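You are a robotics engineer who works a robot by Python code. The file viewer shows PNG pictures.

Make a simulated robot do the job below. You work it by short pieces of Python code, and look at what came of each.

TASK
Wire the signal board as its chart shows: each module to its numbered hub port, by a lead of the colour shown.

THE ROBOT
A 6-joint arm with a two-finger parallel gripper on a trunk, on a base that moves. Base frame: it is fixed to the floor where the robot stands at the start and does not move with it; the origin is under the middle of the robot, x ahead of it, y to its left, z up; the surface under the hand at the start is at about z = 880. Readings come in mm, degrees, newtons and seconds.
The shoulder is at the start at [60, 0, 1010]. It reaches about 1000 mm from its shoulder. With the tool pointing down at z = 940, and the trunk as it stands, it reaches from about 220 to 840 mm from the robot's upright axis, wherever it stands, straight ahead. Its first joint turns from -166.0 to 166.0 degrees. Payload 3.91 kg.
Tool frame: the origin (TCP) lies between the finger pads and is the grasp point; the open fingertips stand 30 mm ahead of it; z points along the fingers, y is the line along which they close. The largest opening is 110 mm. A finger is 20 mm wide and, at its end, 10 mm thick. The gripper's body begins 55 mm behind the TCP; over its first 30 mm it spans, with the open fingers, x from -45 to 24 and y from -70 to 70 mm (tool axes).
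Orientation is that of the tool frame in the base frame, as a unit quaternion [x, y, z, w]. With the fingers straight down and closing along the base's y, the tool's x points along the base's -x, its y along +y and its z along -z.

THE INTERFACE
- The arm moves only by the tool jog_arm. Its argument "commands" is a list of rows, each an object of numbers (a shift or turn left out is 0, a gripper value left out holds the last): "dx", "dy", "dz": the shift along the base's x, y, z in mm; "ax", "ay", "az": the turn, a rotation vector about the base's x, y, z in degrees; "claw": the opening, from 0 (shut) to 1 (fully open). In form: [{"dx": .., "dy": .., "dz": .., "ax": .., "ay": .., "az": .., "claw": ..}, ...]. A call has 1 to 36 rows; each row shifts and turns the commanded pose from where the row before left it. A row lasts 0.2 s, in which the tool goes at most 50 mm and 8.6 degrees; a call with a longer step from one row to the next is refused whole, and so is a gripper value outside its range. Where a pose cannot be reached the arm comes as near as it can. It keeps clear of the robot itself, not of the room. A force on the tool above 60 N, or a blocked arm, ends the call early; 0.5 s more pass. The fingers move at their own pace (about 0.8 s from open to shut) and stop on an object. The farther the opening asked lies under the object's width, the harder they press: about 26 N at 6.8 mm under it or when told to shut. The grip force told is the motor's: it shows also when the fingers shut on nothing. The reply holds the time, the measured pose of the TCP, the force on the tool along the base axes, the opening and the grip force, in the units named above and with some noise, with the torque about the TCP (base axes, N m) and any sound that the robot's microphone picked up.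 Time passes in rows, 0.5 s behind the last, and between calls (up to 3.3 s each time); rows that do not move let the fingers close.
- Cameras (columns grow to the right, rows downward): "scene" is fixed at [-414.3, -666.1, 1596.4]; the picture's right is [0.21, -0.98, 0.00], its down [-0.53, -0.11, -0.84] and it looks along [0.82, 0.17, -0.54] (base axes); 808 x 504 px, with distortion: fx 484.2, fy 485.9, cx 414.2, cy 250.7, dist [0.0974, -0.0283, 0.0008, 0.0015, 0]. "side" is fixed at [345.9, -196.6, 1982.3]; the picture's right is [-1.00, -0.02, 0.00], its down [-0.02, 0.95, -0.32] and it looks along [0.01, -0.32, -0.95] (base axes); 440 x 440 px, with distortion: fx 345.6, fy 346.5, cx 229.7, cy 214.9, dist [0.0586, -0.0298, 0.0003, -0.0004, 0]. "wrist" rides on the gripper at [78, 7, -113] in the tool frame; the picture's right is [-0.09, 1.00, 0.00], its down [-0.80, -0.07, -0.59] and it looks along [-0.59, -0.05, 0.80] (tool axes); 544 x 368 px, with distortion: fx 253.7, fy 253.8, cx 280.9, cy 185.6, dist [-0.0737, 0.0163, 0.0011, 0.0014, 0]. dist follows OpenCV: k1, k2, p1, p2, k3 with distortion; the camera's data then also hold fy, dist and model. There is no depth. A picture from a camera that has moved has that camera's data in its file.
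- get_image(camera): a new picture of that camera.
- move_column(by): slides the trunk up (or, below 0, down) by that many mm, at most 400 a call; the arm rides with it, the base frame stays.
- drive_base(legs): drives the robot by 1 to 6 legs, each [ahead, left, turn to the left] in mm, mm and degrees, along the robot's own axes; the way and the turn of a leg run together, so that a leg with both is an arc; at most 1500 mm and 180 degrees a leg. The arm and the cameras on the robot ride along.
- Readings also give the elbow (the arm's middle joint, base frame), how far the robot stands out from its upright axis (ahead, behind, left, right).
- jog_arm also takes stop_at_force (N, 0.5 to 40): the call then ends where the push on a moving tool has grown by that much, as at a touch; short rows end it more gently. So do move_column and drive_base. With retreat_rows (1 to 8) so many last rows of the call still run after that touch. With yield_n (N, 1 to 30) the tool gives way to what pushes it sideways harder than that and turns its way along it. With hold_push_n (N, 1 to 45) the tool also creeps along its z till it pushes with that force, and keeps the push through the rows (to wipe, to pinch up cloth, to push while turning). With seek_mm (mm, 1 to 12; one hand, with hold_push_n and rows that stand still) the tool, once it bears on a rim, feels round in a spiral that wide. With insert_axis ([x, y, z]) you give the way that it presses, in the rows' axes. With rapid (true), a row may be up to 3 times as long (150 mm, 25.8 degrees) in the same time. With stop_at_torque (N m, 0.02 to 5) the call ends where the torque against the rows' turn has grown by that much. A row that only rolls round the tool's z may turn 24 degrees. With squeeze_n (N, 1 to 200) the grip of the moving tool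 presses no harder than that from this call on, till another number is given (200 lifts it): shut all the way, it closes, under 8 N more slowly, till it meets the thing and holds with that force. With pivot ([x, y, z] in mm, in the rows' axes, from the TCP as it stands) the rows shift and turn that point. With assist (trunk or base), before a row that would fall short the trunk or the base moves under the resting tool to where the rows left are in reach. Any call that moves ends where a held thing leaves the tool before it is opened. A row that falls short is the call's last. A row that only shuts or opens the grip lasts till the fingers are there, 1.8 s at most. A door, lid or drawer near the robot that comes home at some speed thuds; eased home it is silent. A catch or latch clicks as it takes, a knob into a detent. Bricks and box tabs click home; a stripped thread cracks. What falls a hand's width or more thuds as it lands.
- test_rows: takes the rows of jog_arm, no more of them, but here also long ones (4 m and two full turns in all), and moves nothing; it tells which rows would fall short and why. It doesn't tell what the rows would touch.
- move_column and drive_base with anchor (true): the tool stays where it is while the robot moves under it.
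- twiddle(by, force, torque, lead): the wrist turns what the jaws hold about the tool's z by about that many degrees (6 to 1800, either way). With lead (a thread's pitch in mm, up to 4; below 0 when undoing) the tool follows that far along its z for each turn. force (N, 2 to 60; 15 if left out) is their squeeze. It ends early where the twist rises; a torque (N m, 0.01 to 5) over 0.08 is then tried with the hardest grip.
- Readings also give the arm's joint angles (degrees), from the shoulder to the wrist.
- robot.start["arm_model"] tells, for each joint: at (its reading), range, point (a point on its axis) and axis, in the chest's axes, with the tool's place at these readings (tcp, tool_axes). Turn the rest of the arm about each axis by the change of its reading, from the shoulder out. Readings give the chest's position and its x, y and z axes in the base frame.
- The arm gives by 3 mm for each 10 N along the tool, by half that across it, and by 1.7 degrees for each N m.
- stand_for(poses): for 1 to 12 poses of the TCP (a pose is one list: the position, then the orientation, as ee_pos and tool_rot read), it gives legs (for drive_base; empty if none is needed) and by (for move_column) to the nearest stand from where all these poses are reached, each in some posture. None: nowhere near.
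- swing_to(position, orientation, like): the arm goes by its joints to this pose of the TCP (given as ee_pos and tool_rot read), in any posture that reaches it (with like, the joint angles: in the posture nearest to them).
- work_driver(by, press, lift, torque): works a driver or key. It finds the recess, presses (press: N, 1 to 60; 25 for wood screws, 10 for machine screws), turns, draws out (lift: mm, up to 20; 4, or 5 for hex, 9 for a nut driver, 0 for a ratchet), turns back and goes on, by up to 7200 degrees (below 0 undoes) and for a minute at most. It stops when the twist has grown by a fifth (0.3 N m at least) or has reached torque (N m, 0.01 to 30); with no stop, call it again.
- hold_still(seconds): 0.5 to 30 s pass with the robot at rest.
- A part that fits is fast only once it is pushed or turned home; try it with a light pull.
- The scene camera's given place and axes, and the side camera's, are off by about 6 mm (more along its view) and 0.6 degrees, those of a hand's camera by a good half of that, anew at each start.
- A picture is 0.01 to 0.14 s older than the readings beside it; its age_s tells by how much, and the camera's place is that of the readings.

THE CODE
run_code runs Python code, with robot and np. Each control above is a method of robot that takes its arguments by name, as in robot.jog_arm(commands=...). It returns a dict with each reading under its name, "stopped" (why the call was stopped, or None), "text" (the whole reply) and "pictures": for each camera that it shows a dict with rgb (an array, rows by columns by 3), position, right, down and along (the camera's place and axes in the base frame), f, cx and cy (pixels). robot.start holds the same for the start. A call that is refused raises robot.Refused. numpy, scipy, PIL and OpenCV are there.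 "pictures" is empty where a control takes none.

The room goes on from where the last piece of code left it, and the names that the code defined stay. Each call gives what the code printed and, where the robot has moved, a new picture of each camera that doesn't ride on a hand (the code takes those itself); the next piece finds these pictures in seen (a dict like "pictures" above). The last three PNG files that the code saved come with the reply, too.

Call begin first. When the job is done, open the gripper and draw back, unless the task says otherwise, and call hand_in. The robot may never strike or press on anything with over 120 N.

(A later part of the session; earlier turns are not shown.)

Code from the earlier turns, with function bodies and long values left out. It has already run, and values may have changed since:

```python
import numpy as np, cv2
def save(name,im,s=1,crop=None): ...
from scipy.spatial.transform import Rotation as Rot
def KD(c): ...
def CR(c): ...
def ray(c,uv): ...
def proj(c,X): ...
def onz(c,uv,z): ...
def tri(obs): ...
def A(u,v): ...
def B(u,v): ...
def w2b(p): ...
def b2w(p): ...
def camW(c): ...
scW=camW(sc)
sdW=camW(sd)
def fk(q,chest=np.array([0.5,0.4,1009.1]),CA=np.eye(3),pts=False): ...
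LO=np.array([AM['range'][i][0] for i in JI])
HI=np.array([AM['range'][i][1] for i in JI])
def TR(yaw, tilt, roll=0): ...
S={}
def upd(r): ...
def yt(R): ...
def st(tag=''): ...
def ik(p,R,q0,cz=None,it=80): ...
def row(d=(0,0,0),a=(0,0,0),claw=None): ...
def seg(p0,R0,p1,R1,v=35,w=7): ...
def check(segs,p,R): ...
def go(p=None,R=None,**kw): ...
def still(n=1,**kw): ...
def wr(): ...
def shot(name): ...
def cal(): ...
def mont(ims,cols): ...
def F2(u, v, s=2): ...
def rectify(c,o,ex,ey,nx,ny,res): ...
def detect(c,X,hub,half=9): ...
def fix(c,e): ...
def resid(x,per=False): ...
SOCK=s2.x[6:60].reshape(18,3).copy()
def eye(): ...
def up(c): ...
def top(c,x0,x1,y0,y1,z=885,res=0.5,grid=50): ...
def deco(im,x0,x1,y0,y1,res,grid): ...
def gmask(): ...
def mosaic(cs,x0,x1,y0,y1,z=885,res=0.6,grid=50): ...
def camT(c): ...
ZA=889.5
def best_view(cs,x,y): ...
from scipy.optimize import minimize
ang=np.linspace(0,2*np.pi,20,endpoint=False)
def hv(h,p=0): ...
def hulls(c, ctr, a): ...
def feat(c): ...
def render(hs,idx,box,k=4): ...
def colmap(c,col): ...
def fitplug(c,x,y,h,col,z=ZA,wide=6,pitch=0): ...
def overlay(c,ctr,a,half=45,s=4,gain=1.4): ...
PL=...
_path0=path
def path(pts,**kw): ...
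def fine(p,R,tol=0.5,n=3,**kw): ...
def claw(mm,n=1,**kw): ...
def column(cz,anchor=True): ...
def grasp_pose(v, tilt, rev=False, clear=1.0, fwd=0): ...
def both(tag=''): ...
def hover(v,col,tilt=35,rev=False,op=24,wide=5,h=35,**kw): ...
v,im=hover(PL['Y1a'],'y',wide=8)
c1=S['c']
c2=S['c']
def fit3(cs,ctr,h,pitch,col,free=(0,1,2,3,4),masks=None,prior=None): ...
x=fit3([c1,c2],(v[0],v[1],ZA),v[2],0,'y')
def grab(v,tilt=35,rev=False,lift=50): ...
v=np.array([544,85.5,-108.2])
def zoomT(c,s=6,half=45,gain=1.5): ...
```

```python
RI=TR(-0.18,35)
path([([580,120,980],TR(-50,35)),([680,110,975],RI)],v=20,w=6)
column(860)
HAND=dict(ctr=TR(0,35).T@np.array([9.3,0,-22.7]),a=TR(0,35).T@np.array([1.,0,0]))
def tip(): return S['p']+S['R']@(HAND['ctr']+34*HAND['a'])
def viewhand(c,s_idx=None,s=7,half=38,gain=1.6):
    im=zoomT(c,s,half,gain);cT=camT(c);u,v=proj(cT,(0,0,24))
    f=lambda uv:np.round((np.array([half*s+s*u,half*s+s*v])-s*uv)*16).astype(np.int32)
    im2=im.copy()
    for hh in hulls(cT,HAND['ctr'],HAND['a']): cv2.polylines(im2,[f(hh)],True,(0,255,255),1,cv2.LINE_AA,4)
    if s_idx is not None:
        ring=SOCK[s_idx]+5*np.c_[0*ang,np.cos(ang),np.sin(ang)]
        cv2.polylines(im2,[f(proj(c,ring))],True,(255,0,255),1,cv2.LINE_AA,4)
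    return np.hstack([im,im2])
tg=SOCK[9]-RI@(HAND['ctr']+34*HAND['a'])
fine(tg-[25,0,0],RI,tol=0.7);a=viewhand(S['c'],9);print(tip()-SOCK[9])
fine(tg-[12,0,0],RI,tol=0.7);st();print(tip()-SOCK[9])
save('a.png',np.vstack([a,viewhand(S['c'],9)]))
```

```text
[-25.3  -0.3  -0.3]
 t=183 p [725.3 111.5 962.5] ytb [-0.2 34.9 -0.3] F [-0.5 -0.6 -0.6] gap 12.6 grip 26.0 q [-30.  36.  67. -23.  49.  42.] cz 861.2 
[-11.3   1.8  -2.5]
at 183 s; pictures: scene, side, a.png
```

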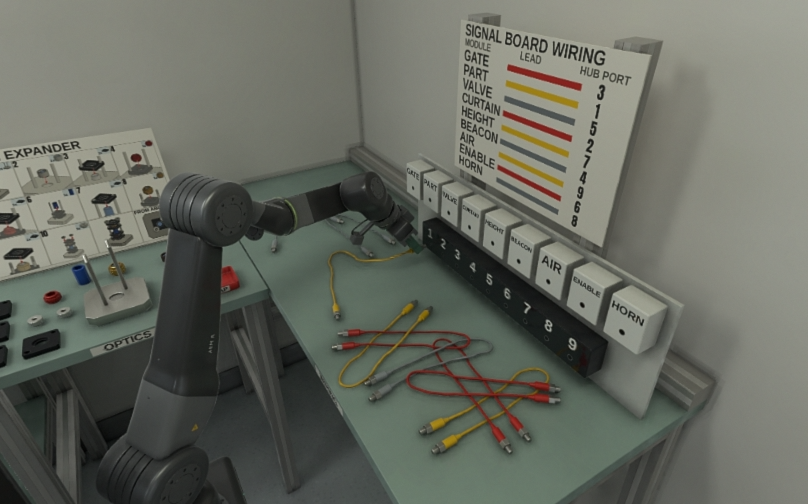

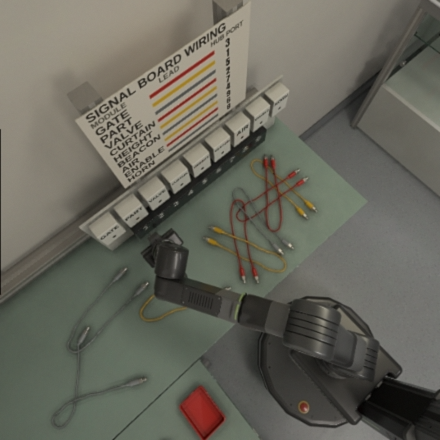

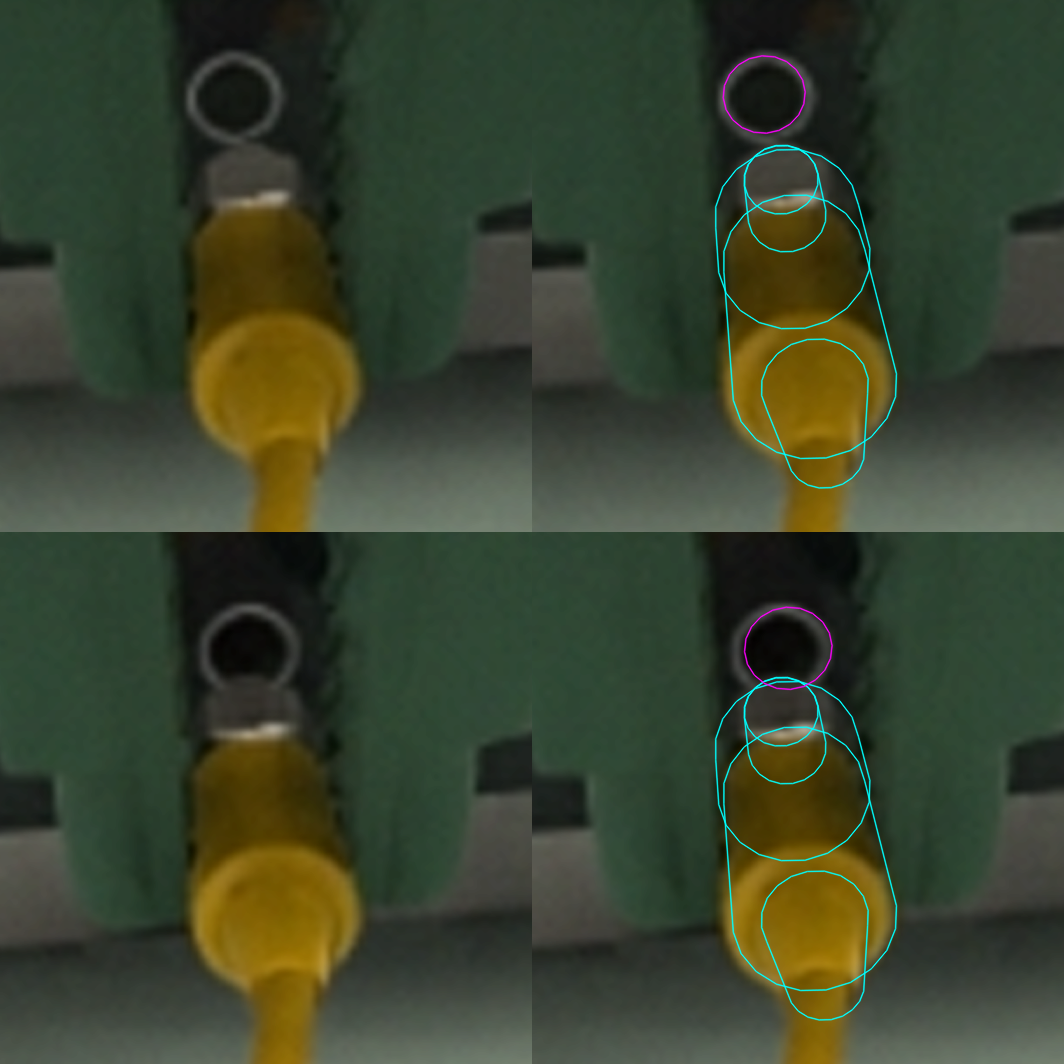

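```python
go(tg-[28,0,0],RI)
def sockerr(c,i):
    Y,m=detect(c,SOCK[i],i>=9,half=5)
    return (Y-SOCK[i] if Y is not None else np.zeros(3)),m
def tst(d,n=1):
    p0=S['p'].copy();upd(robot.jog_arm(commands=[row(np.array(d)/n)]*n));e=b2w(S['r']['ee_pos']);eye();o,m=sockerr(S['c'],9)
    print(d,n,'moved-cmd',S['p']-p0-d,'pos',S['p']-tg,'ee',e-tg,'sock off',o[1:],round(float(m),2))
for d,n in [((0,0,0),1),((0,0,0),2),((0,0,.1),1),((0,0,.1),1),((0,0.5,0),1),((0,-0.5,0),1),((0,0,1),1),((0,0,-1),1),((0,2,0),1),((0,-2,0),1),((0,2,0),4),((0,-2,0),4),((5,0,0),1),((-5,0,0),1),((5,0,0),5),((-5,0,0),5),((10,0,0),5),((-10,0,0),5)]: tst(np.array(d,float),n)
```

```text
[0. 0. 0.] 1 moved-cmd [ 0.2 -0.2  0.1] pos [-27.8  -1.9  -0.6] ee [-26.7  -1.4  -0.4] sock off [-0.8  0.1] 0.73
[0. 0. 0.] 2 moved-cmd [0.1 0.1 0. ] pos [-27.7  -1.8  -0.6] ee [-26.5  -1.4  -0.4] sock off [-0.7  0.1] 0.73
[0.  0.  0.1] 1 moved-cmd [-0.3  0.4 -0.3] pos [-28.   -1.4  -0.8] ee [-26.9  -1.   -0.5] sock off [-0.8  0. ] 0.78
[0.  0.  0.1] 1 moved-cmd [ 0.1 -0.9 -0.2] pos [-27.9  -2.3  -0.9] ee [-26.8  -1.9  -0.7] sock off [-0.7  0.1] 0.64
[0.  0.5 0. ] 1 moved-cmd [-0.7 -0.1  1.3] pos [-28.6  -1.9   0.4] ee [-28.   -0.8   0.4] sock off [-0.9  0.5] 0.71
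[ 0.  -0.5  0. ] 1 moved-cmd [ 1.2 -0.3 -0.3] pos [-27.5  -2.7   0.1] ee [-28.   -2.7  -0. ] sock off [-0.5  0.6] 0.57
[0. 0. 1.] 1 moved-cmd [-0.5  2.1 -0. ] pos [-28.   -0.6   1.1] ee [-28.8  -1.5  -0. ] sock off [1.  0.8] 0.61
[ 0.  0. -1.] 1 moved-cmd [0.4 0.  0.9] pos [-27.5  -0.6   1. ] ee [-28.3  -1.4  -0.2] sock off [1.  0.8] 0.61
[0. 2. 0.] 1 moved-cmd [-0.5 -1.3 -1. ] pos [-28.    0.1  -0. ] ee [-28.6   0.3   0.8] sock off [-0.2  0.1] 0.84
[ 0. -2.  0.] 1 moved-cmd [ 0.7 -0.3 -0.3] pos [-27.4  -2.1  -0.3] ee [-27.3  -1.8  -0.5] sock off [-1.4  0.4] 0.73
[0. 2. 0.] 4 moved-cmd [-0.4  2.  -0.9] pos [-27.8   1.8  -1.2] ee [-27.1   1.2  -0.3] sock off [ 0.8 -0.4] 0.9
[ 0. -2.  0.] 4 moved-cmd [ 0.2 -1.5  0.2] pos [-27.6  -1.6  -0.9] ee [-27.8  -2.2   0.6] sock off [ 0.6 -0.8] 0.53
[5. 0. 0.] 1 moved-cmd [-1.7 -1.4  1.7] pos [-24.3  -3.    0.8] ee [-22.7  -1.2  -0. ] sock off [-0.3 -0.1] 0.47
[-5.  0.  0.] 1 moved-cmd [1.1 1.  0.9] pos [-28.2  -2.    1.7] ee [-28.3  -0.6  -0.3] sock off [-0.   1.6] 0.56
[5. 0. 0.] 5 moved-cmd [ 0.2  1.1 -0.9] pos [-23.   -1.    0.8] ee [-23.3  -0.1   0.9] sock off [-0.8  0.2] 0.64
[-5.  0.  0.] 5 moved-cmd [ 0.  -1.  -0.3] pos [-28.   -2.    0.4] ee [-27.7  -2.5   0.5] sock off [0.5 0. ] 0.51
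[10.  0.  0.] 5 moved-cmd [-0.8 -0.3  0.5] pos [-18.8  -2.3   0.9] ee [-17.7  -1.4  -0.1] sock off [-0.4 -0.3] 0.41
[-10.   0.   0.] 5 moved-cmd [0.6 1.7 0.2] pos [-28.3  -0.6   1.1] ee [-27.5  -1.7   1. ] sock off [0.4 0.4] 0.66
at 198 s; pictures: scene, side
```

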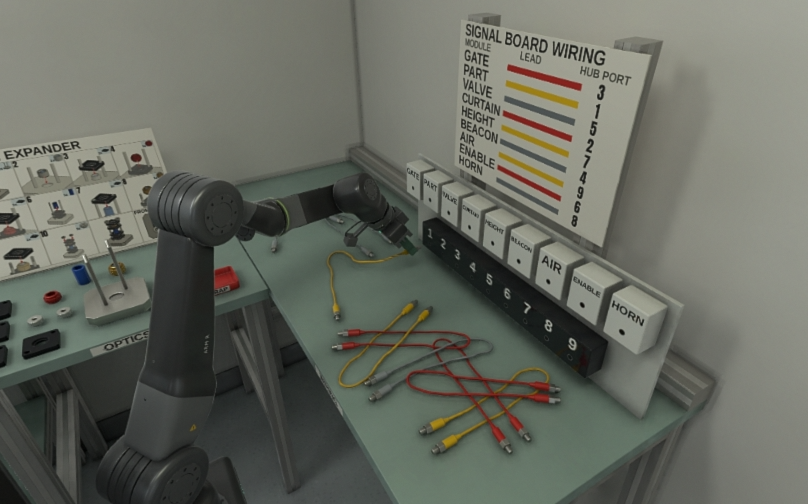

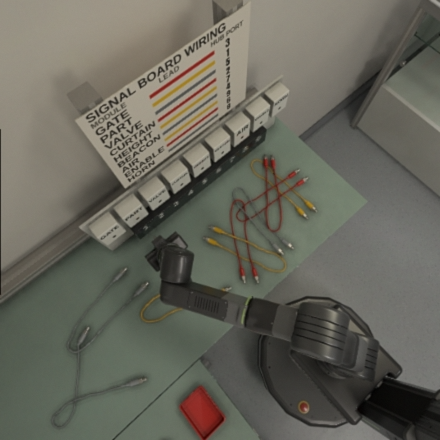

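```python
S['C']=S['p'].copy();S['CR']=S['R'].copy()
def blend(al=0.3,sock=None):
    ee=b2w(S['r']['ee_pos']);eye();m=0.6*S['p']+0.4*ee
    if sock is not None:
        o,sc_=sockerr(S['c'],sock);S['so']=(o,sc_)
        if sc_>(0.45 if sock>=9 else 0.6) and np.linalg.norm(o)<3.5: m[1:]=(S['p']-o)[1:]
    S['m']=m
    e=m-S['C']
    if np.linalg.norm(e)>4.5: al=1
    S['C']=S['C']+al*e
    er=Rot.from_matrix(S['R']@S['CR'].T).as_rotvec()
    S['CR']=Rot.from_rotvec(er*(0.3 if np.linalg.norm(er)<0.02 else 1)).as_matrix()@S['CR']
def path(pts,v=35,w=7,claw=None,force=False,sock=None,al=0.3,quiet=False,**kw):
    p,R=S['C'],S['CR'];segs=[]
    for p1,R1 in pts:
        p1=p if p1 is None else np.array(p1,float);R1=R if R1 is None else R1
        segs+=seg(p,R,p1,R1,v,w);p,R=p1,R1
    bad,q=check(segs,S['C'],S['CR'])
    if bad and not force: raise Exception('path bad %s'%bad[:3])
    for i in range(0,len(segs),36):
        sg=segs[i:i+36]
        r=upd(robot.jog_arm(commands=[row(d,a,claw) for d,a in sg],**kw))
        if r['stopped']:
            eye();m=0.6*S['p']+0.4*b2w(r['ee_pos'])
            if len(pts)==1 and np.linalg.norm(sg[0][0])>0:
                u=sg[0][0]/np.linalg.norm(sg[0][0]);S['C']=S['C']+u*((m-S['C'])@u)
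                if np.linalg.norm(m-S['C'])>3: S['C']=m
            else: S['C']=m
            if Rot.from_matrix(S['R']@S['CR'].T).magnitude()>0.01: S['CR']=S['R'].copy()
            if not quiet: st('!!')
            return r
        for d,a in sg:
            S['C']=S['C']+d;S['CR']=Rot.from_rotvec(a,degrees=True).as_matrix()@S['CR']
    blend(al,sock);return r
def column(cz,anchor=True):
    by=float(cz-S['cz'])
    if abs(by)>8: upd(robot.move_column(by=by,anchor=anchor));blend(1)
def claw(mm,n=1,**kw):
    r=upd(robot.jog_arm(commands=[row(claw=mm/110)]*n,**kw));blend(0.15);return r
def force():
    r=upd(robot.hold_still(seconds=0.5));eye();return S['F']
for x in (-24,-22,-20,-18):
    go(tg+[x,0,0],RI,sock=9,al=0.45);print(S['m']-tg,S['so'])
r=go(tg+[12,0,0],RI,v=2,stop_at_force=5);print(r['text']);print('tip',tip()-SOCK[9],force())
save('a.png',viewhand(S['c'],9))
```

```text
[-24.3  -1.1   0. ] (array([0. , 0.7, 0. ]), np.float32(0.6465835))
[-22.1   0.5  -0. ] (array([ 0. , -0.6, -0.6]), np.float32(0.6878782))
[-20.4   0.4   0. ] (array([ 0. , -1.9, -0.6]), np.float32(0.6662686))
[-17.9  -0.3   0.4] (array([ 0. , -1.1,  0.7]), np.float32(0.5520359))
!! t=203 p [740.5 110.4 965.6] ytb [-0.4 35.1  0. ] F [-0.2 -0.5  0.6] gap 12.6 grip 26.1 q [-29.  38.  64. -22.  49.  41.] cz 861.2 STOP:stopped in row 13: the force on the tool changed by as much as was asked; the commanded pose now lies on the row's line, as far along as the tool got
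time_s: 202.7
ee_pos: [585.6, -466.0, 965.2]
tool_rot: [0.381, 0.874, -0.12, 0.277]
ft_force: [-0.5, -0.2, 0.6]
ft_torque: [-0.02, -0.03, -0.04]
finger_gap: 12.6
grip_force: 26.1
joint angles: [-29.4, 37.9, 0.0, 63.7, -22.4, 49.3, 40.6]
elbow: [189.0, -221.4, 1229.7]
joints allow a turn about the tool's z of: [130.0, -210.0]
trunk travel left (down, up): [-276.0, 264.0]
robot x, y, heading: [-68.1, -110.4, -46.5]
stands out: [733.0, 280.0, 338.0, 280.0]
chest position: [-65.0, -110.1, 861.2]
chest axes: [[0.6902, -0.7236, -0.0012], [0.7236, 0.6902, -0.0007], [0.0014, -0.0004, 1.0]]
stopped in row 13: the force on the tool changed by as much as was asked; the commanded pose now lies on the row's line, as far along as the tool got
tip [4.1 0.7 0.8] [ 2.5 -1.5  2.2]
at 203 s; pictures: scene, side, a.png
```

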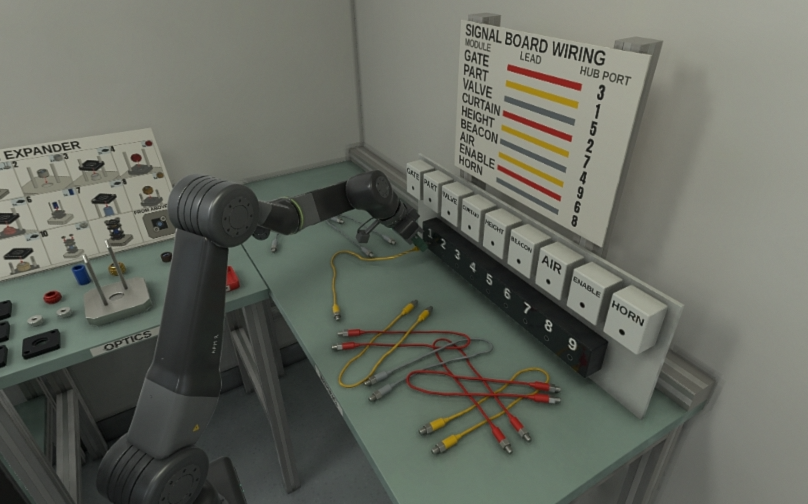

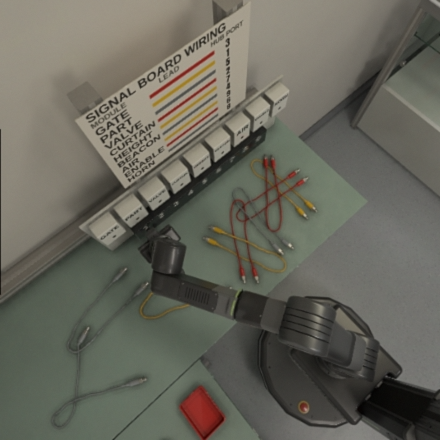

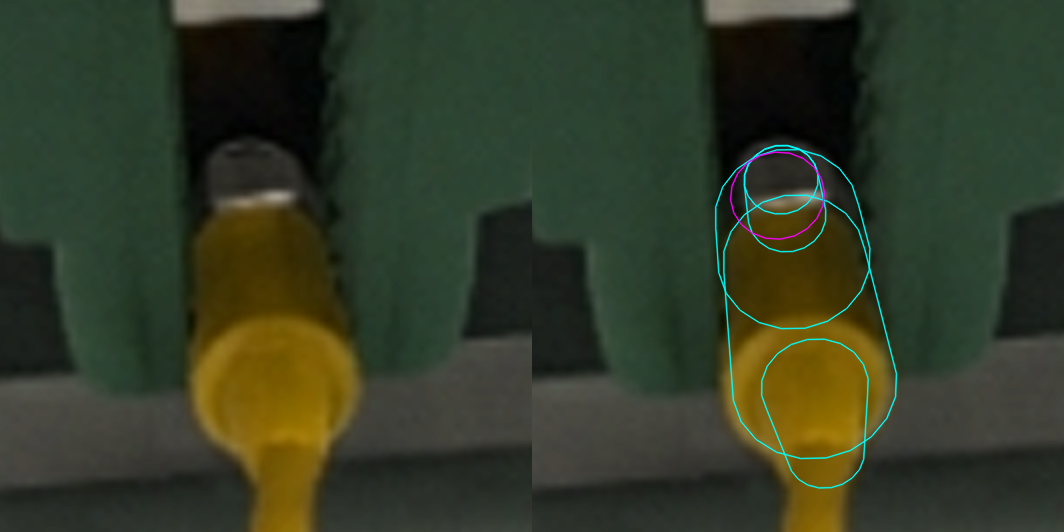

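```python
def step(d):
    r=upd(robot.jog_arm(commands=[row(d),row(),row()]));S['C']=S['C']+d;eye()
    extra=[l for l in r['text'].split('\n') if l.split(':')[0] not in robot.start and not l.startswith('joints allow') and 'mean' not in l]
    print('C',(S['C']-tg)[0].round(1),'tip',tip()-SOCK[9],'F',S['F'],'T',np.round(S['T'],2).tolist(),extra)
    return r
for i in range(14):
    r=step(np.array([1.,0,0]))
    if S['F'][0]<-18 or 'click' in r['text'].lower(): break
print(r['text'])
save('a.png',viewhand(S['c'],9))
```

```text
C 5.0 tip [ 4.2 -0.6  0.6] F [ 2.3 -1.8  2.8] T [-0.04, -0.14, -0.1] []
C 6.0 tip [3.6 0.1 0.1] F [-0.8 -0.8  1.4] T [-0.03, -0.04, -0.03] []
C 7.0 tip [ 3.3 -0.1  0.6] F [-2.7 -1.6 -0.1] T [-0.02, 0.08, -0.06] []
C 8.0 tip [ 4.8  0.  -0.7] F [-4.3 -0.8  1.2] T [-0.02, 0.06, -0.08] []
C 9.0 tip [4.5 0.1 0.3] F [-5.9 -0.2 -0.6] T [-0.02, 0.17, 0.0] []
C 10.0 tip [ 6.4 -0.1 -0.7] F [-6.9 -0.4 -0.1] T [-0.05, 0.17, -0.03] []
C 11.0 tip [ 4.8 -0.8 -1.3] F [-8.6 -1.5  1.5] T [-0.01, 0.15, -0.08] []
C 12.0 tip [ 6.5 -1.1  0.6] F [-11.3  -3.1   0.6] T [-0.02, 0.18, -0.09] []
C 13.0 tip [ 7.3 -0.2 -0.1] F [-10.8  -2.3  -0.3] T [-0.1, 0.3, -0.08] []
C 14.0 tip [ 7.3 -0.2 -0. ] F [-12.2  -2.4  -0.8] T [-0.07, 0.27, -0.12] []
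C 15.0 tip [ 8.9 -0.8 -0.4] F [-8.7 -0.7  1.2] T [-0.05, 0.2, -0.08] []
C 16.0 tip [ 9.7 -0.8 -0.6] F [-8.9 -1.9 -1.1] T [-0.02, 0.23, -0.1] ['heard: snap']
C 17.0 tip [ 9.9 -0.7  0.6] F [-11.3  -2.1   0.5] T [-0.08, 0.24, -0.1] []
C 18.0 tip [ 9.8 -0.6  0.6] F [-12.1  -1.3   1. ] T [-0.03, 0.25, -0.09] []
time_s: 213.0
ee_pos: [591.1, -470.4, 964.8]
tool_rot: [0.38, 0.877, -0.118, 0.27]
ft_force: [-9.2, 7.9, 1.0]
mean force: [-9.61, 7.32, 1.21]
ft_torque: [0.16, 0.19, -0.09]
finger_gap: 12.6
grip_force: 25.7
joint angles: [-28.9, 39.2, 0.0, 61.1, -21.0, 51.0, 38.5]
elbow: [196.1, -224.2, 1228.2]
joints allow a turn about the tool's z of: [130.0, -210.0]
trunk travel left (down, up): [-276.0, 264.0]
robot x, y, heading: [-68.1, -110.4, -46.4]
stands out: [740.0, 280.0, 338.0, 280.0]
chest position: [-66.0, -109.5, 860.5]
chest axes: [[0.6903, -0.7236, 0.0001], [0.7236, 0.6903, -0.0006], [0.0004, 0.0005, 1.0]]
at 213 s; pictures: scene, side, a.png
```

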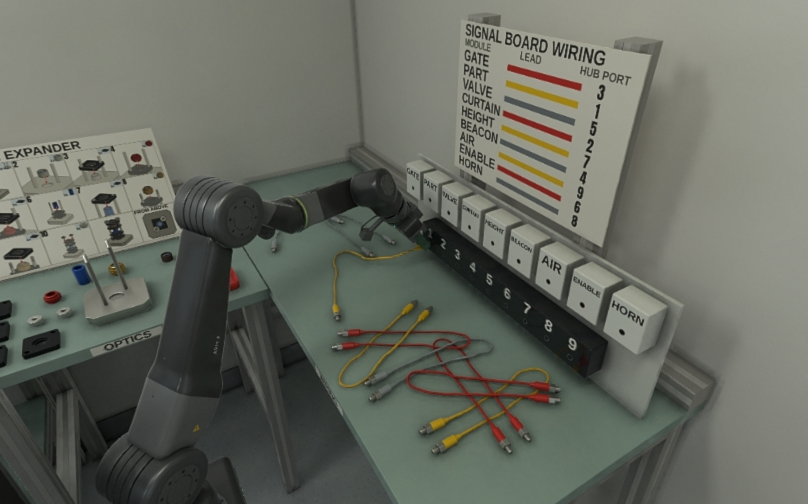

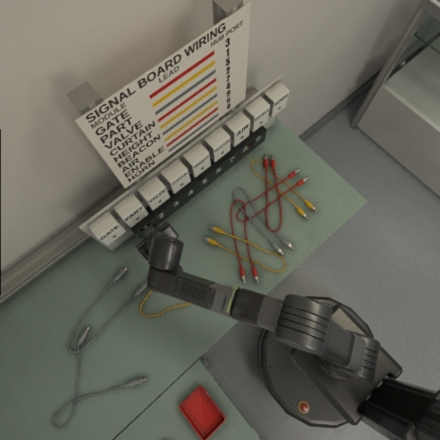

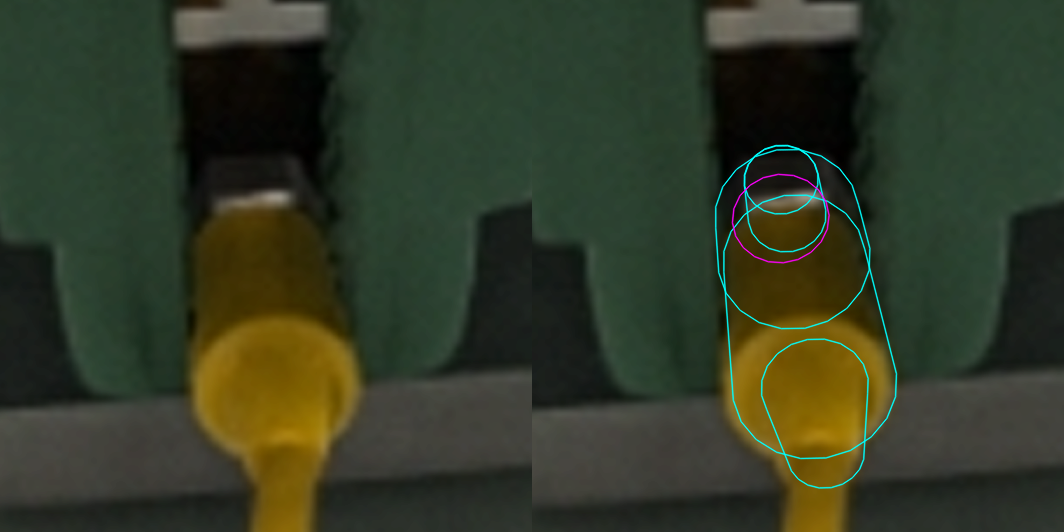

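```python
for i in range(2): r=step(np.array([1.5,0,0]))
for d in (-4,-4,-3,-2,-1):
    r=step(np.array([d,0,0.]))
    if S['F'][0]>3.5: break
step(np.array([2.,0,0]))
claw(30);go(S['C']+[-25,0,45],v=10);go(S['C']+[-30,0,40])
go([700,20,1010],TR(50,35),claw=0.6);st()
save('a.png',up(S['c']),2)
```

```text
C 19.5 tip [10.8 -0.   0.8] F [-15.4  -3.1   0.3] T [-0.06, 0.4, -0.11] []
C 21.0 tip [10.8 -0.   0.8] F [-18.5  -4.1   0.1] T [-0.08, 0.4, -0.1] []
C 17.0 tip [10.6 -0.5 -0. ] F [-11.9  -2.3   1.9] T [-0.06, 0.29, -0.05] []
C 13.0 tip [10.8 -0.5  0.9] F [-1.8 -2.   0.9] T [-0.04, 0.06, -0.11] []
C 10.0 tip [11.1 -0.1  0.4] F [ 8.1 -1.9 -0.3] T [-0.02, -0.19, -0.04] []
C 12.0 tip [10.4 -0.5  1. ] F [ 4.4  0.4 -0.5] T [0.02, -0.05, -0.01] []
 t=222 p [ 701.2   18.3 1012.3] ytb [49.9 34.9  0.1] F [-0.2  1.4 -0.2] gap 65.4 grip 0.0 q [-12.  30.  61.  23.  63. -44.] cz 861.6
at 222 s; pictures: scene, side, a.png
```

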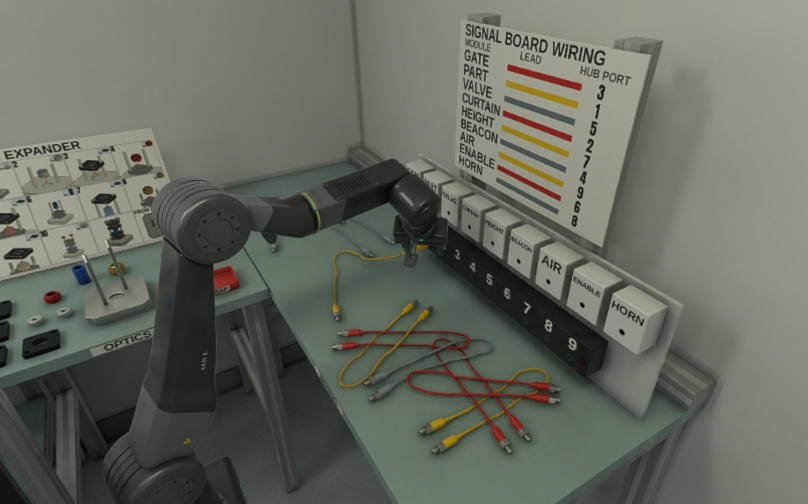

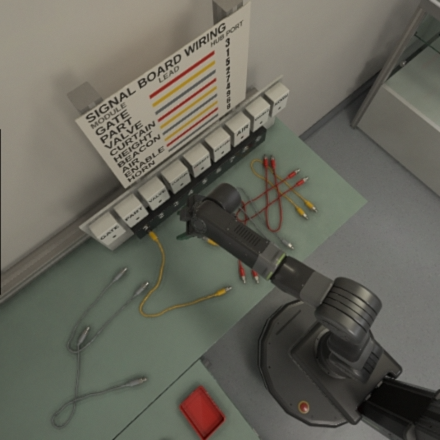

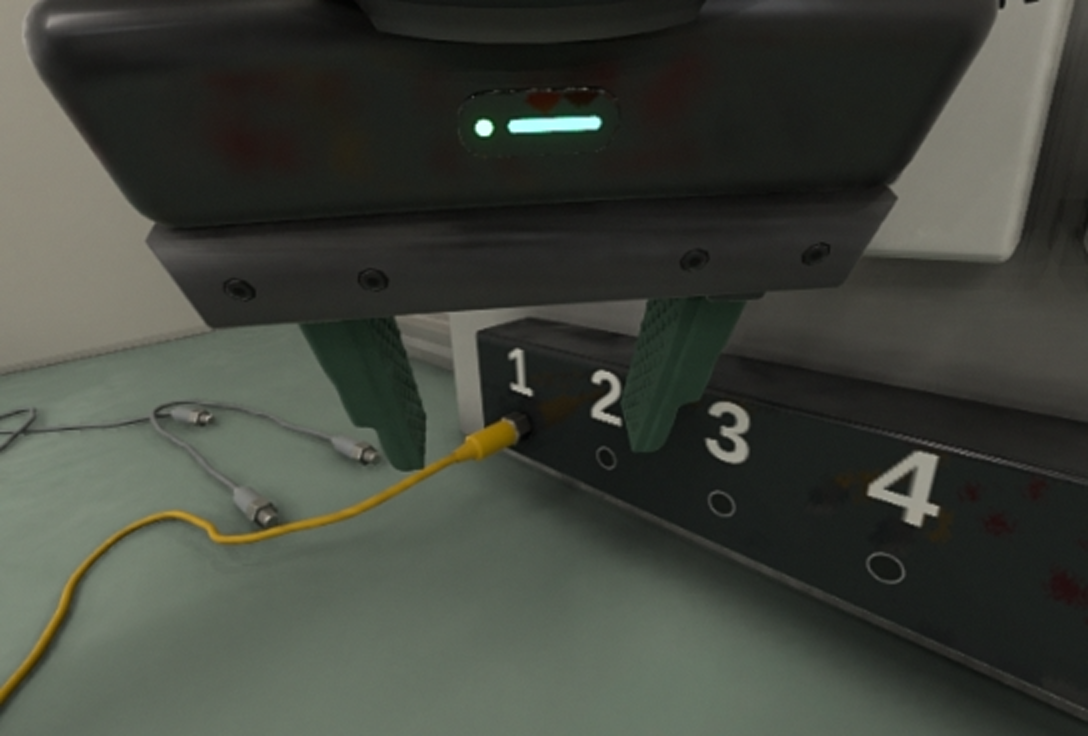

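```python
print('chart',tri([(scW,A(577,60)),(sdW,B(55,418))])[0],tri([(scW,A(1143,166)),(sdW,B(668,5))])[0],tri([(scW,A(555,495)),(sdW,B(232,660))])[0])
ZT=881.;ZA=888.5
def grasp_pose(v,tilt,rev=False,clear=0.5,side=0):
    yaw=v[2]+(180 if rev else 0);t=np.radians(tilt)
    z=ZT+clear+28*np.cos(t)+10*np.sin(t)
    off=10.*tilt/35
    return np.array([v[0],v[1],z])-hv(yaw)*off+hv(yaw+90)*side,TR(yaw,tilt)
def fitplug(c,x,y,h,col,z=None,wide=6,pitch=0):
    z=ZA if z is None else z
    cm,fg=colmap(c,col)
    hs=hulls(c,np.array([x,y,z]),hv(h,pitch));al=np.vstack(hs)
    box=(max(0,int(al[:,0].min()-30)),max(0,int(al[:,1].min()-30)),min(544,int(al[:,0].max()+30)),min(368,int(al[:,1].max()+30)))
    sl=np.s_[box[1]:box[3],box[0]:box[2]]
    def cost(v):
        hs=hulls(c,np.array([v[0],v[1],z]),hv(v[2],pitch))
        m=render(hs,range(5),box);J=(m*(1-2*fg[sl])).sum()
        if cm is not None:
            mb=render(hs,(3,4),box);mb3=render(hs,(3,),box)
            J=0.3*J+((0.7*mb3+0.3*mb)*(1-2*cm[sl])).sum()+(np.clip(m-mb,0,1)*cm[sl]).sum()
        return J
    cand=sorted([(cost((x+i,y+j,h+k)),(x+i,y+j,h+k)) for i in(-wide,0,wide) for j in(-wide,0,wide) for k in(-12,0,12)])[:3]
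    rs=[minimize(cost,v,method='Nelder-Mead',options=dict(initial_simplex=np.array(v)+np.vstack([np.zeros(3),np.diag([3,3,8])]),xatol=0.05,fatol=0.05)) for _,v in cand]
    return min(rs,key=lambda r:r.fun).x
go([640,-100,1040],TR(0,20),v=45,claw=0.5);column(940)
go([700,-365,990],TR(-30,12),v=45)
c=S['c'];va=fitplug(c,*PL['R3a'],'r',wide=3);vb=fitplug(c,*PL['R3b'],'r',wide=3);print(va,vb)
save('a.png',np.hstack([top(c,660,780,-410,-290,ZA,0.25,20),overlay(c,(vb[0],vb[1],ZA),hv(vb[2]),40,6)]))
```

```text
chart [ 821.6   82.9 1458.8] [ 820.8 -330.8 1459.1] [ 819.1   81.4 1164.6]
[ 726.7 -347.8  -41.4] [ 706.9 -365.   -35.7]
at 229 s; pictures: scene, side, a.png
```

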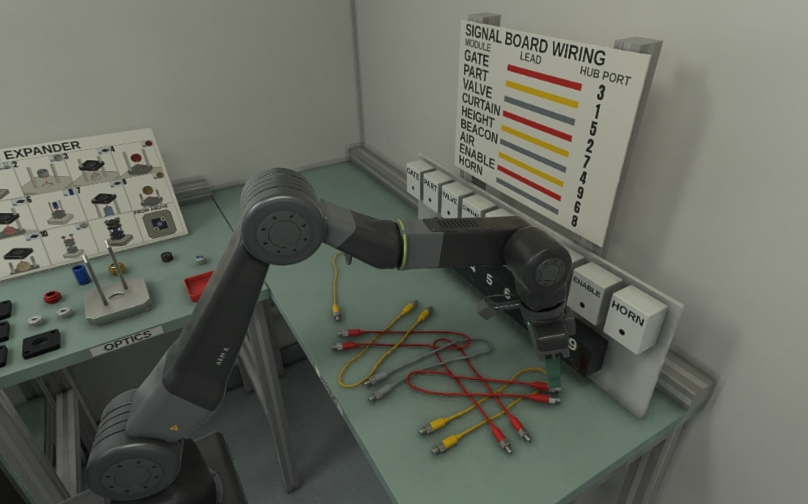

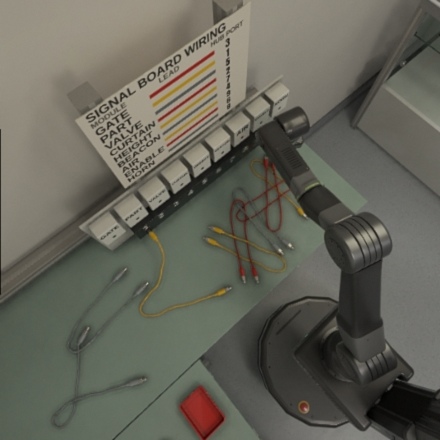

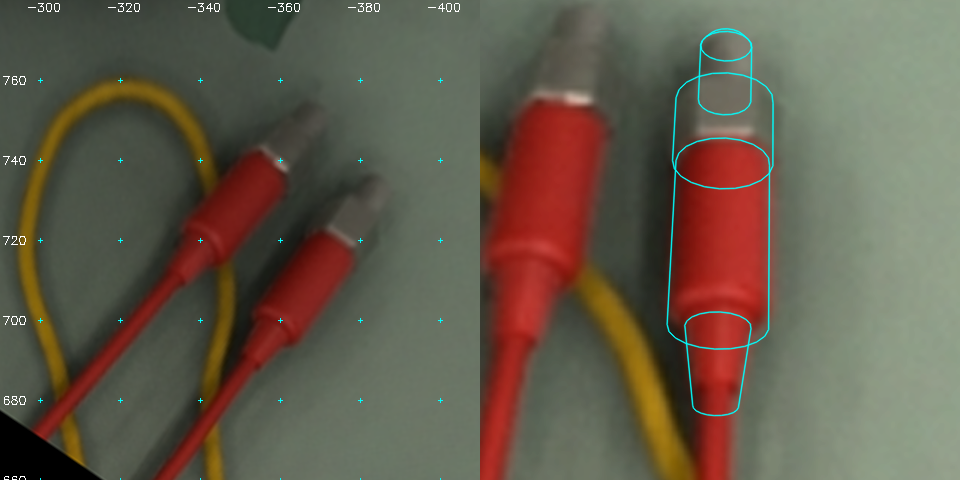

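```python
import itertools
BODY=np.array(list(itertools.product((-45,24),(-72,-36,0,36,72),(-55,-85,-120))),float)
WR=np.array([(50*np.cos(a),50*np.sin(a),z) for a in ang[::2] for z in(-140,-205,-255)])
CAMP=np.array(list(itertools.product((60,108),(-18,32),(-145,-100))),float)
DONE={9:'y'}
def clear(p,R):
    X=p+np.vstack([BODY,WR,CAMP])@R.T
    d=np.where(X[:,2]<1135,777-X[:,0],815-X[:,0]).min()
    d=min(d,(X[:,2]-895).min())
    for i in DONE:
        s=SOCK[i]
        for k in (20,45):
            q=R.T@(s-[k,0,0]-p)
            e=np.maximum(np.maximum(np.array([-45,-72,-130])-q,q-np.array([24,72,-55])),0)
            d=min(d,np.linalg.norm(e)-8)
    return d
def check(segs,p,R):
    q=S['q'].copy();p=p.copy();bad=[]
    for i,(d,a) in enumerate(segs):
        p=p+d;R=Rot.from_rotvec(a,degrees=True).as_matrix()@R
        q2,e=ik(p,R,q);cl=clear(p,R)
        if e>1 or (q2<LO+1).any() or (q2>HI-1).any() or np.abs(q2-q).max()>30 or cl<6: bad.append((i,np.round(p),np.round(q2),round(e,1),'clear',round(cl)))
        q=q2
    return bad,q
def grab(v,tilt=35,rev=False,lift=50,side=0,op=None):
    p,R=grasp_pose(v,tilt,rev,side=side)
    go(p+[0,0,40],R,v=30,claw=None if op is None else op/110)
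    go(p+[0,0,28],R,al=0.4);go(p+[0,0,20],R,al=0.4)
    r=go(p+[0,0,-3],R,v=3,stop_at_force=3.5,quiet=True)
    print('down',S['p']-p,'touch' if r['stopped'] else 'no touch');S['pre']=S['c']
    if S['p'][2]-p[2]>3: print('HIGH');return False
    go(S['C']+[0,0,0.6],R)
    claw(0);still(2);eye();S['post']=S['c'];st('shut')
    if lift: go(S['C']+[0,0,lift],R,v=10)
    return True
def gpics(): return np.hstack([zoomT(S['pre'],4,40),zoomT(S['post'],4,40),viewhand(S['c'],None,4,40)])
go([670,-350,1000],TR(-35,30))
ok=grab((707.3,-365.5,-37),side=-4.5,op=26)
save('a.png',gpics())
```

```text
down [ 0.3 -0.3 -0.5] touch
shut t=236 p [ 697.6 -362.6  909.6] ytb [-37.2  34.8  -0. ] F [0.  0.  0.9] gap 12.7 grip 26.1 q [ 13.  41.  84. -33.  26.  51.] cz 939.9
at 238 s; pictures: scene, side, a.png
```

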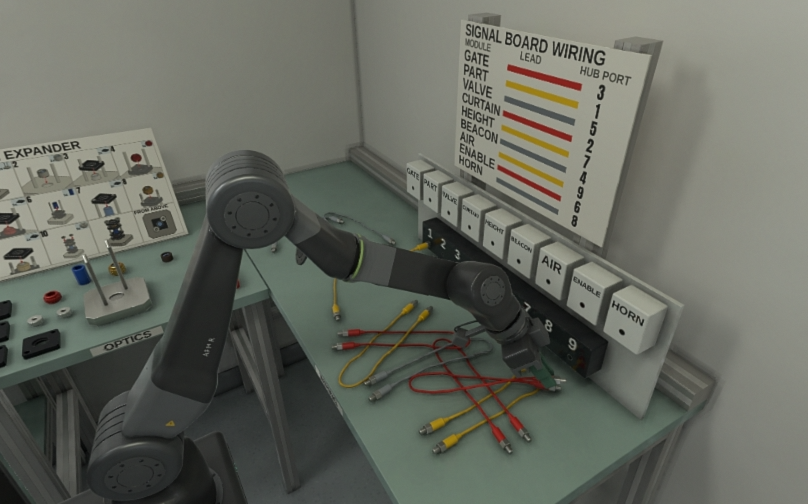

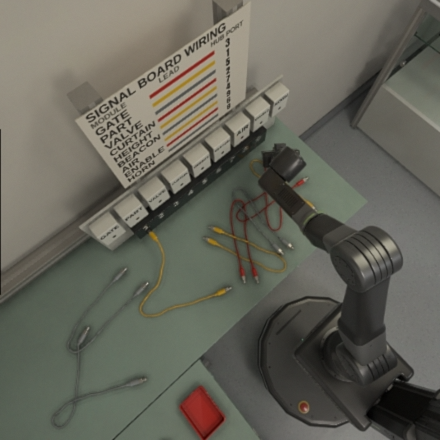

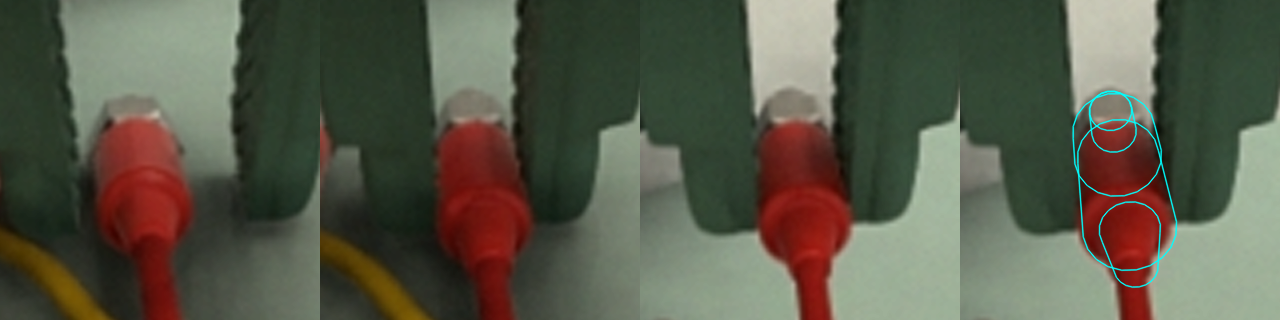

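```python
go([660,-330,1080],TR(-15,35),v=20)
column(1110,anchor=False);st()
a1=shot('scene')['rgb']
go([690,-320,1450],TR(0,40),v=20);st()
save('a.png',np.hstack([a1[100:490,330:680],shot('scene')['rgb'][100:490,330:680]]),1.7)
```

```text
t=243 p [ 659.9 -330.9 1251. ] ytb [-15.2  34.9   0.2] F [-1.  -0.3 -0.2] gap 12.7 grip 25.9 q [14. 24. 75. -1. 46.  2.] cz 1109.3 
 t=246 p [ 692.5 -319.5 1446.7] ytb [-0.1 40.1  0. ] F [ 0.2  0.9 -1.3] gap 12.7 grip 25.7 q [ 16.  26.  40.  10.  75. -15.] cz 1109.3
at 247 s; pictures: scene, side, a.png
```

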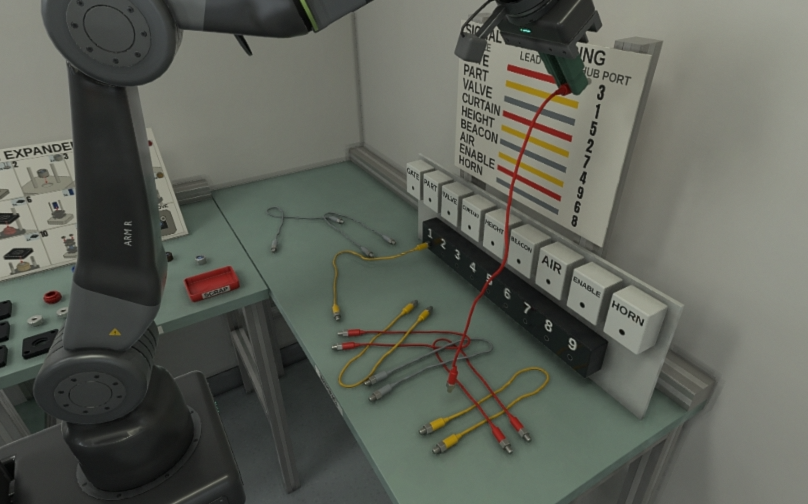

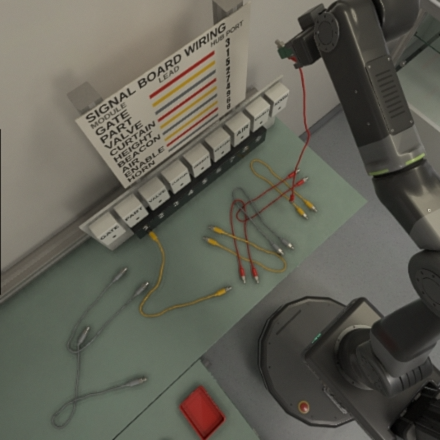

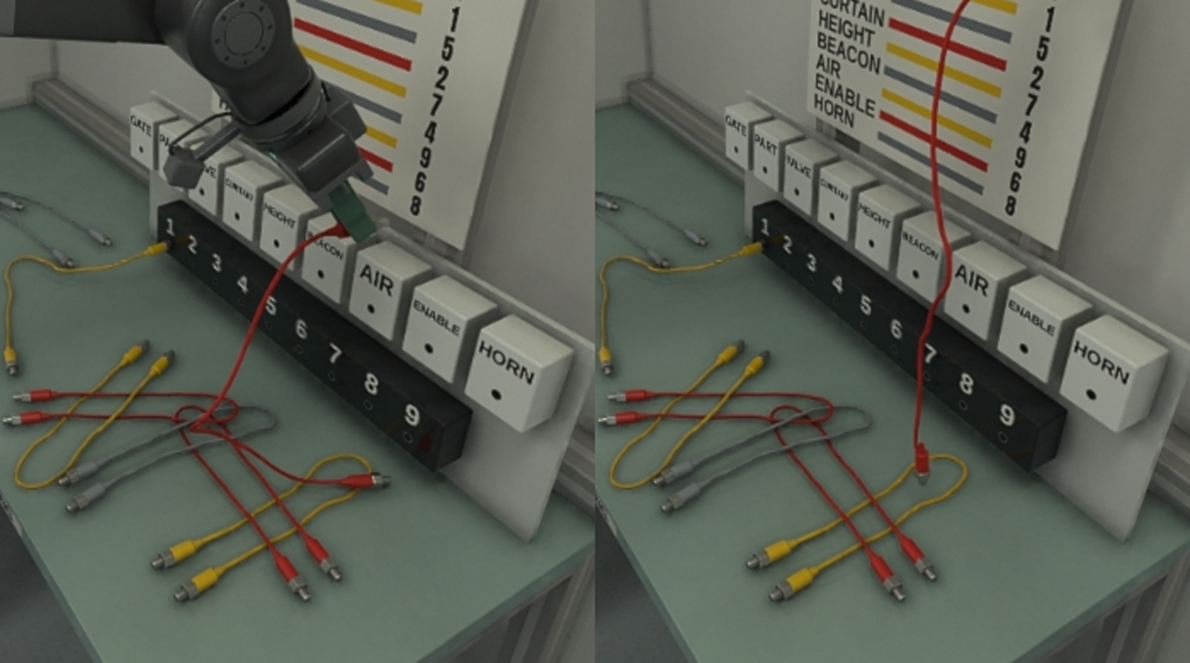

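```python
path([([620,-200,1460],TR(0,40)),([520,270,1460],TR(0,45))],v=20);upd(robot.hold_still(seconds=3));st()
a1=shot('scene')['rgb']
path([([515,265,1400],TR(0,45)),([505,90,1240],TR(0,40)),([530,25,1160],TR(0,35)),([640,30,1040],RI)],v=14);st()
column(860)
save('a.png',np.hstack([a1[0:400,200:500],shot('scene')['rgb'][0:400,200:500]]),1.7)
```

```text
t=262 p [ 519.   273.2 1457.2] ytb [ 0.  45.1 -0.1] F [ 0.2 -0.1  0.3] gap 12.7 grip 26.5 q [-60.  24.  52. -39.  81.  59.] cz 1109.2 
 t=273 p [ 640.8   32.4 1039.4] ytb [ 0.  35.5 -0.2] F [ 0.4  0.3 -0.1] gap 12.7 grip 26.4 q [-23.  37. 104. -68.  14.  87.] cz 1108.9
at 278 s; pictures: scene, side, a.png
```

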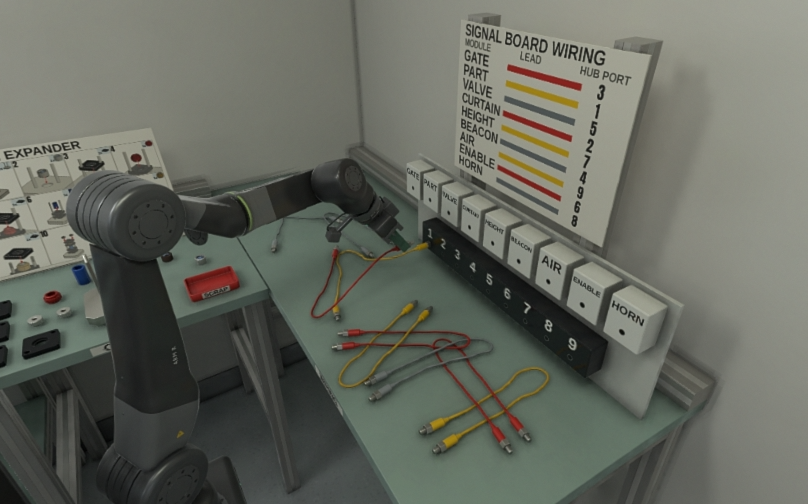

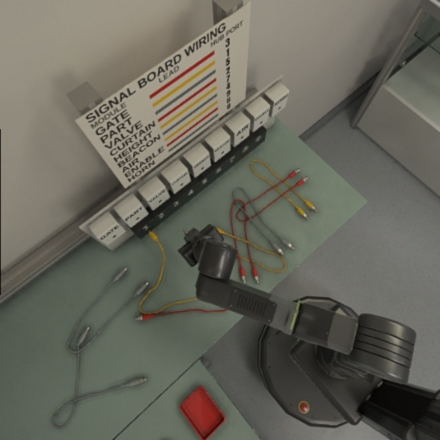

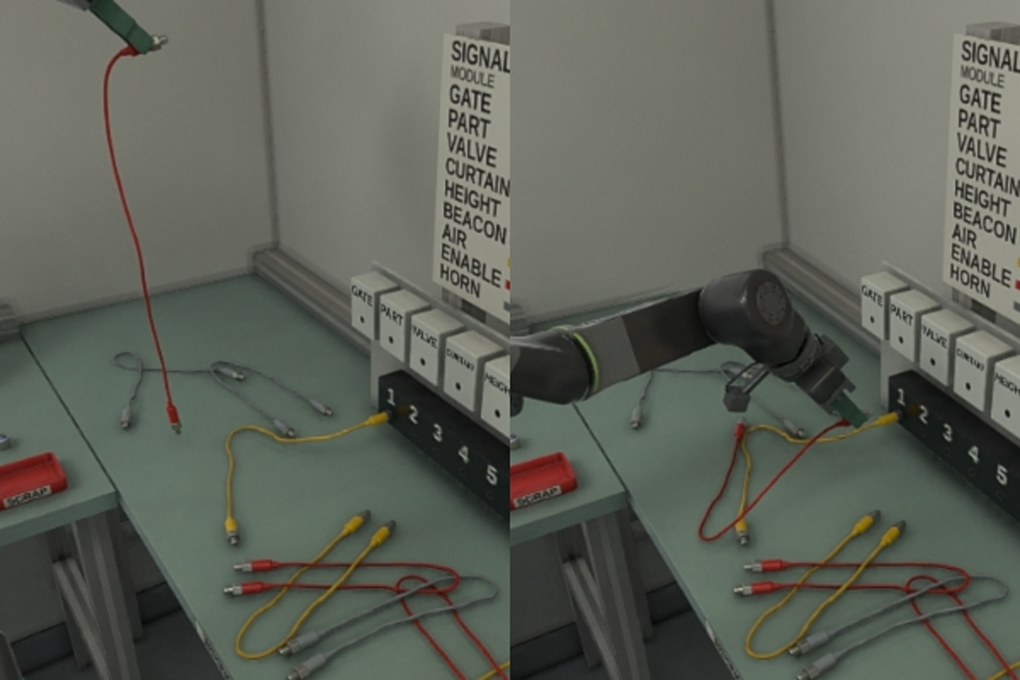

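```python
def heard(r): return [l for l in r['text'].split('\n') if l.startswith('heard')]
def settle():
    r=upd(robot.jog_arm(commands=[row(),row(),row()]));eye()
    if 'mean force' in r: S['F']=b2w(r['mean force'])
    return r
def depth(i):
    return ((0.5*(S['p']+b2w(S['r']['ee_pos']))+S['R']@(HAND['ctr']+34*HAND['a']))-SOCK[i])
def approach(i,R=None):
    R=RI if R is None else R
    tg=SOCK[i]-R@(HAND['ctr']+34*HAND['a']);S['tg']=tg
    go(tg-[45,0,0],R,v=15,w=5)
    for x in (-28,-25,-22,-19,-17):
        go(tg+[x,0,0],R,sock=i,al=0.4,v=10)
    S['app']=viewhand(S['c'],i,4,40)
    print('approach',S['m']-tg,S['so'])
def push(i):
    tg=S['tg']
    r=go(tg+[9,0,0],None,v=2,stop_at_force=5,quiet=True);snap=heard(r);settle()
    d=depth(i);print('first',d,'F',S['F'],snap)
    if d[0]<2.0: print('on the rim?');return False
    return home(i,snap)
def home(i,snap=[]):
    snap=list(snap)
    for k in range(14):
        f=-S['F'][0]
        dx=float(np.clip((19-f)*0.4,1.2,5))
        lat=np.clip(S['F']*0.15,-0.6,0.6)*[0,1,1]*(np.abs(S['F'])>2.5)
        dd=np.array([dx,0,0])+lat
        r=upd(robot.jog_arm(commands=[row(dd/3)]*3+[row()]*2));S['C']=S['C']+dd;eye();snap+=heard(r)
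        if 'mean force' in r: S['F']=b2w(r['mean force'])
        d=depth(i)
        if -S['F'][0]>(16.5 if snap else 22): break
    print('pushed',d,'F',S['F'],snap)
    if not snap: print('NO SNAP');return False
    for k in range(6):
        dx=-float(np.clip((4.5-S['F'][0])*0.33,0.7,6));dd=np.array([dx,0,0])
        r=upd(robot.jog_arm(commands=[row(dd/2)]*2+[row()]*2));S['C']=S['C']+dd;eye()
        if 'mean force' in r: S['F']=b2w(r['mean force'])
        if heard(r): print('pull',heard(r))
        if S['F'][0]>3: break
    d2=depth(i);print('pull test',d2,'F',S['F'])
    dd=np.array([S['F'][0]*0.45,0,0]);upd(robot.jog_arm(commands=[row(dd)]));S['C']=S['C']+dd;eye()
    S['seat']=viewhand(S['c'],i,4,40)
    return d2[0]>d[0]-2.5
def release(i,col):
    claw(28);blend(1);go(S['C']+[-15,0,40],v=10);go(S['C']+[-45,0,25],v=20);DONE[i]=col
approach(10);ok=push(10);print(ok)
if ok: release(10,'r')
save('a.png',np.hstack([S['app'],S['seat'] if ok else viewhand(S['c'],10,4,40)]))
```

```text
approach [-17.8   0.3  -0.8] (array([ 0. , -1.3,  0.4]), np.float32(0.5704042))
first [ 4.5 -0.5  1.3] F [-1.2  0.9 -0.2] []
pushed [9.  0.  0.5] F [-21.9   0.4  -0.6] ['heard: snap']
pull test [10.4 -0.   0.9] F [4.5 0.5 2.1]
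True
at 297 s; pictures: scene, side, a.png
```

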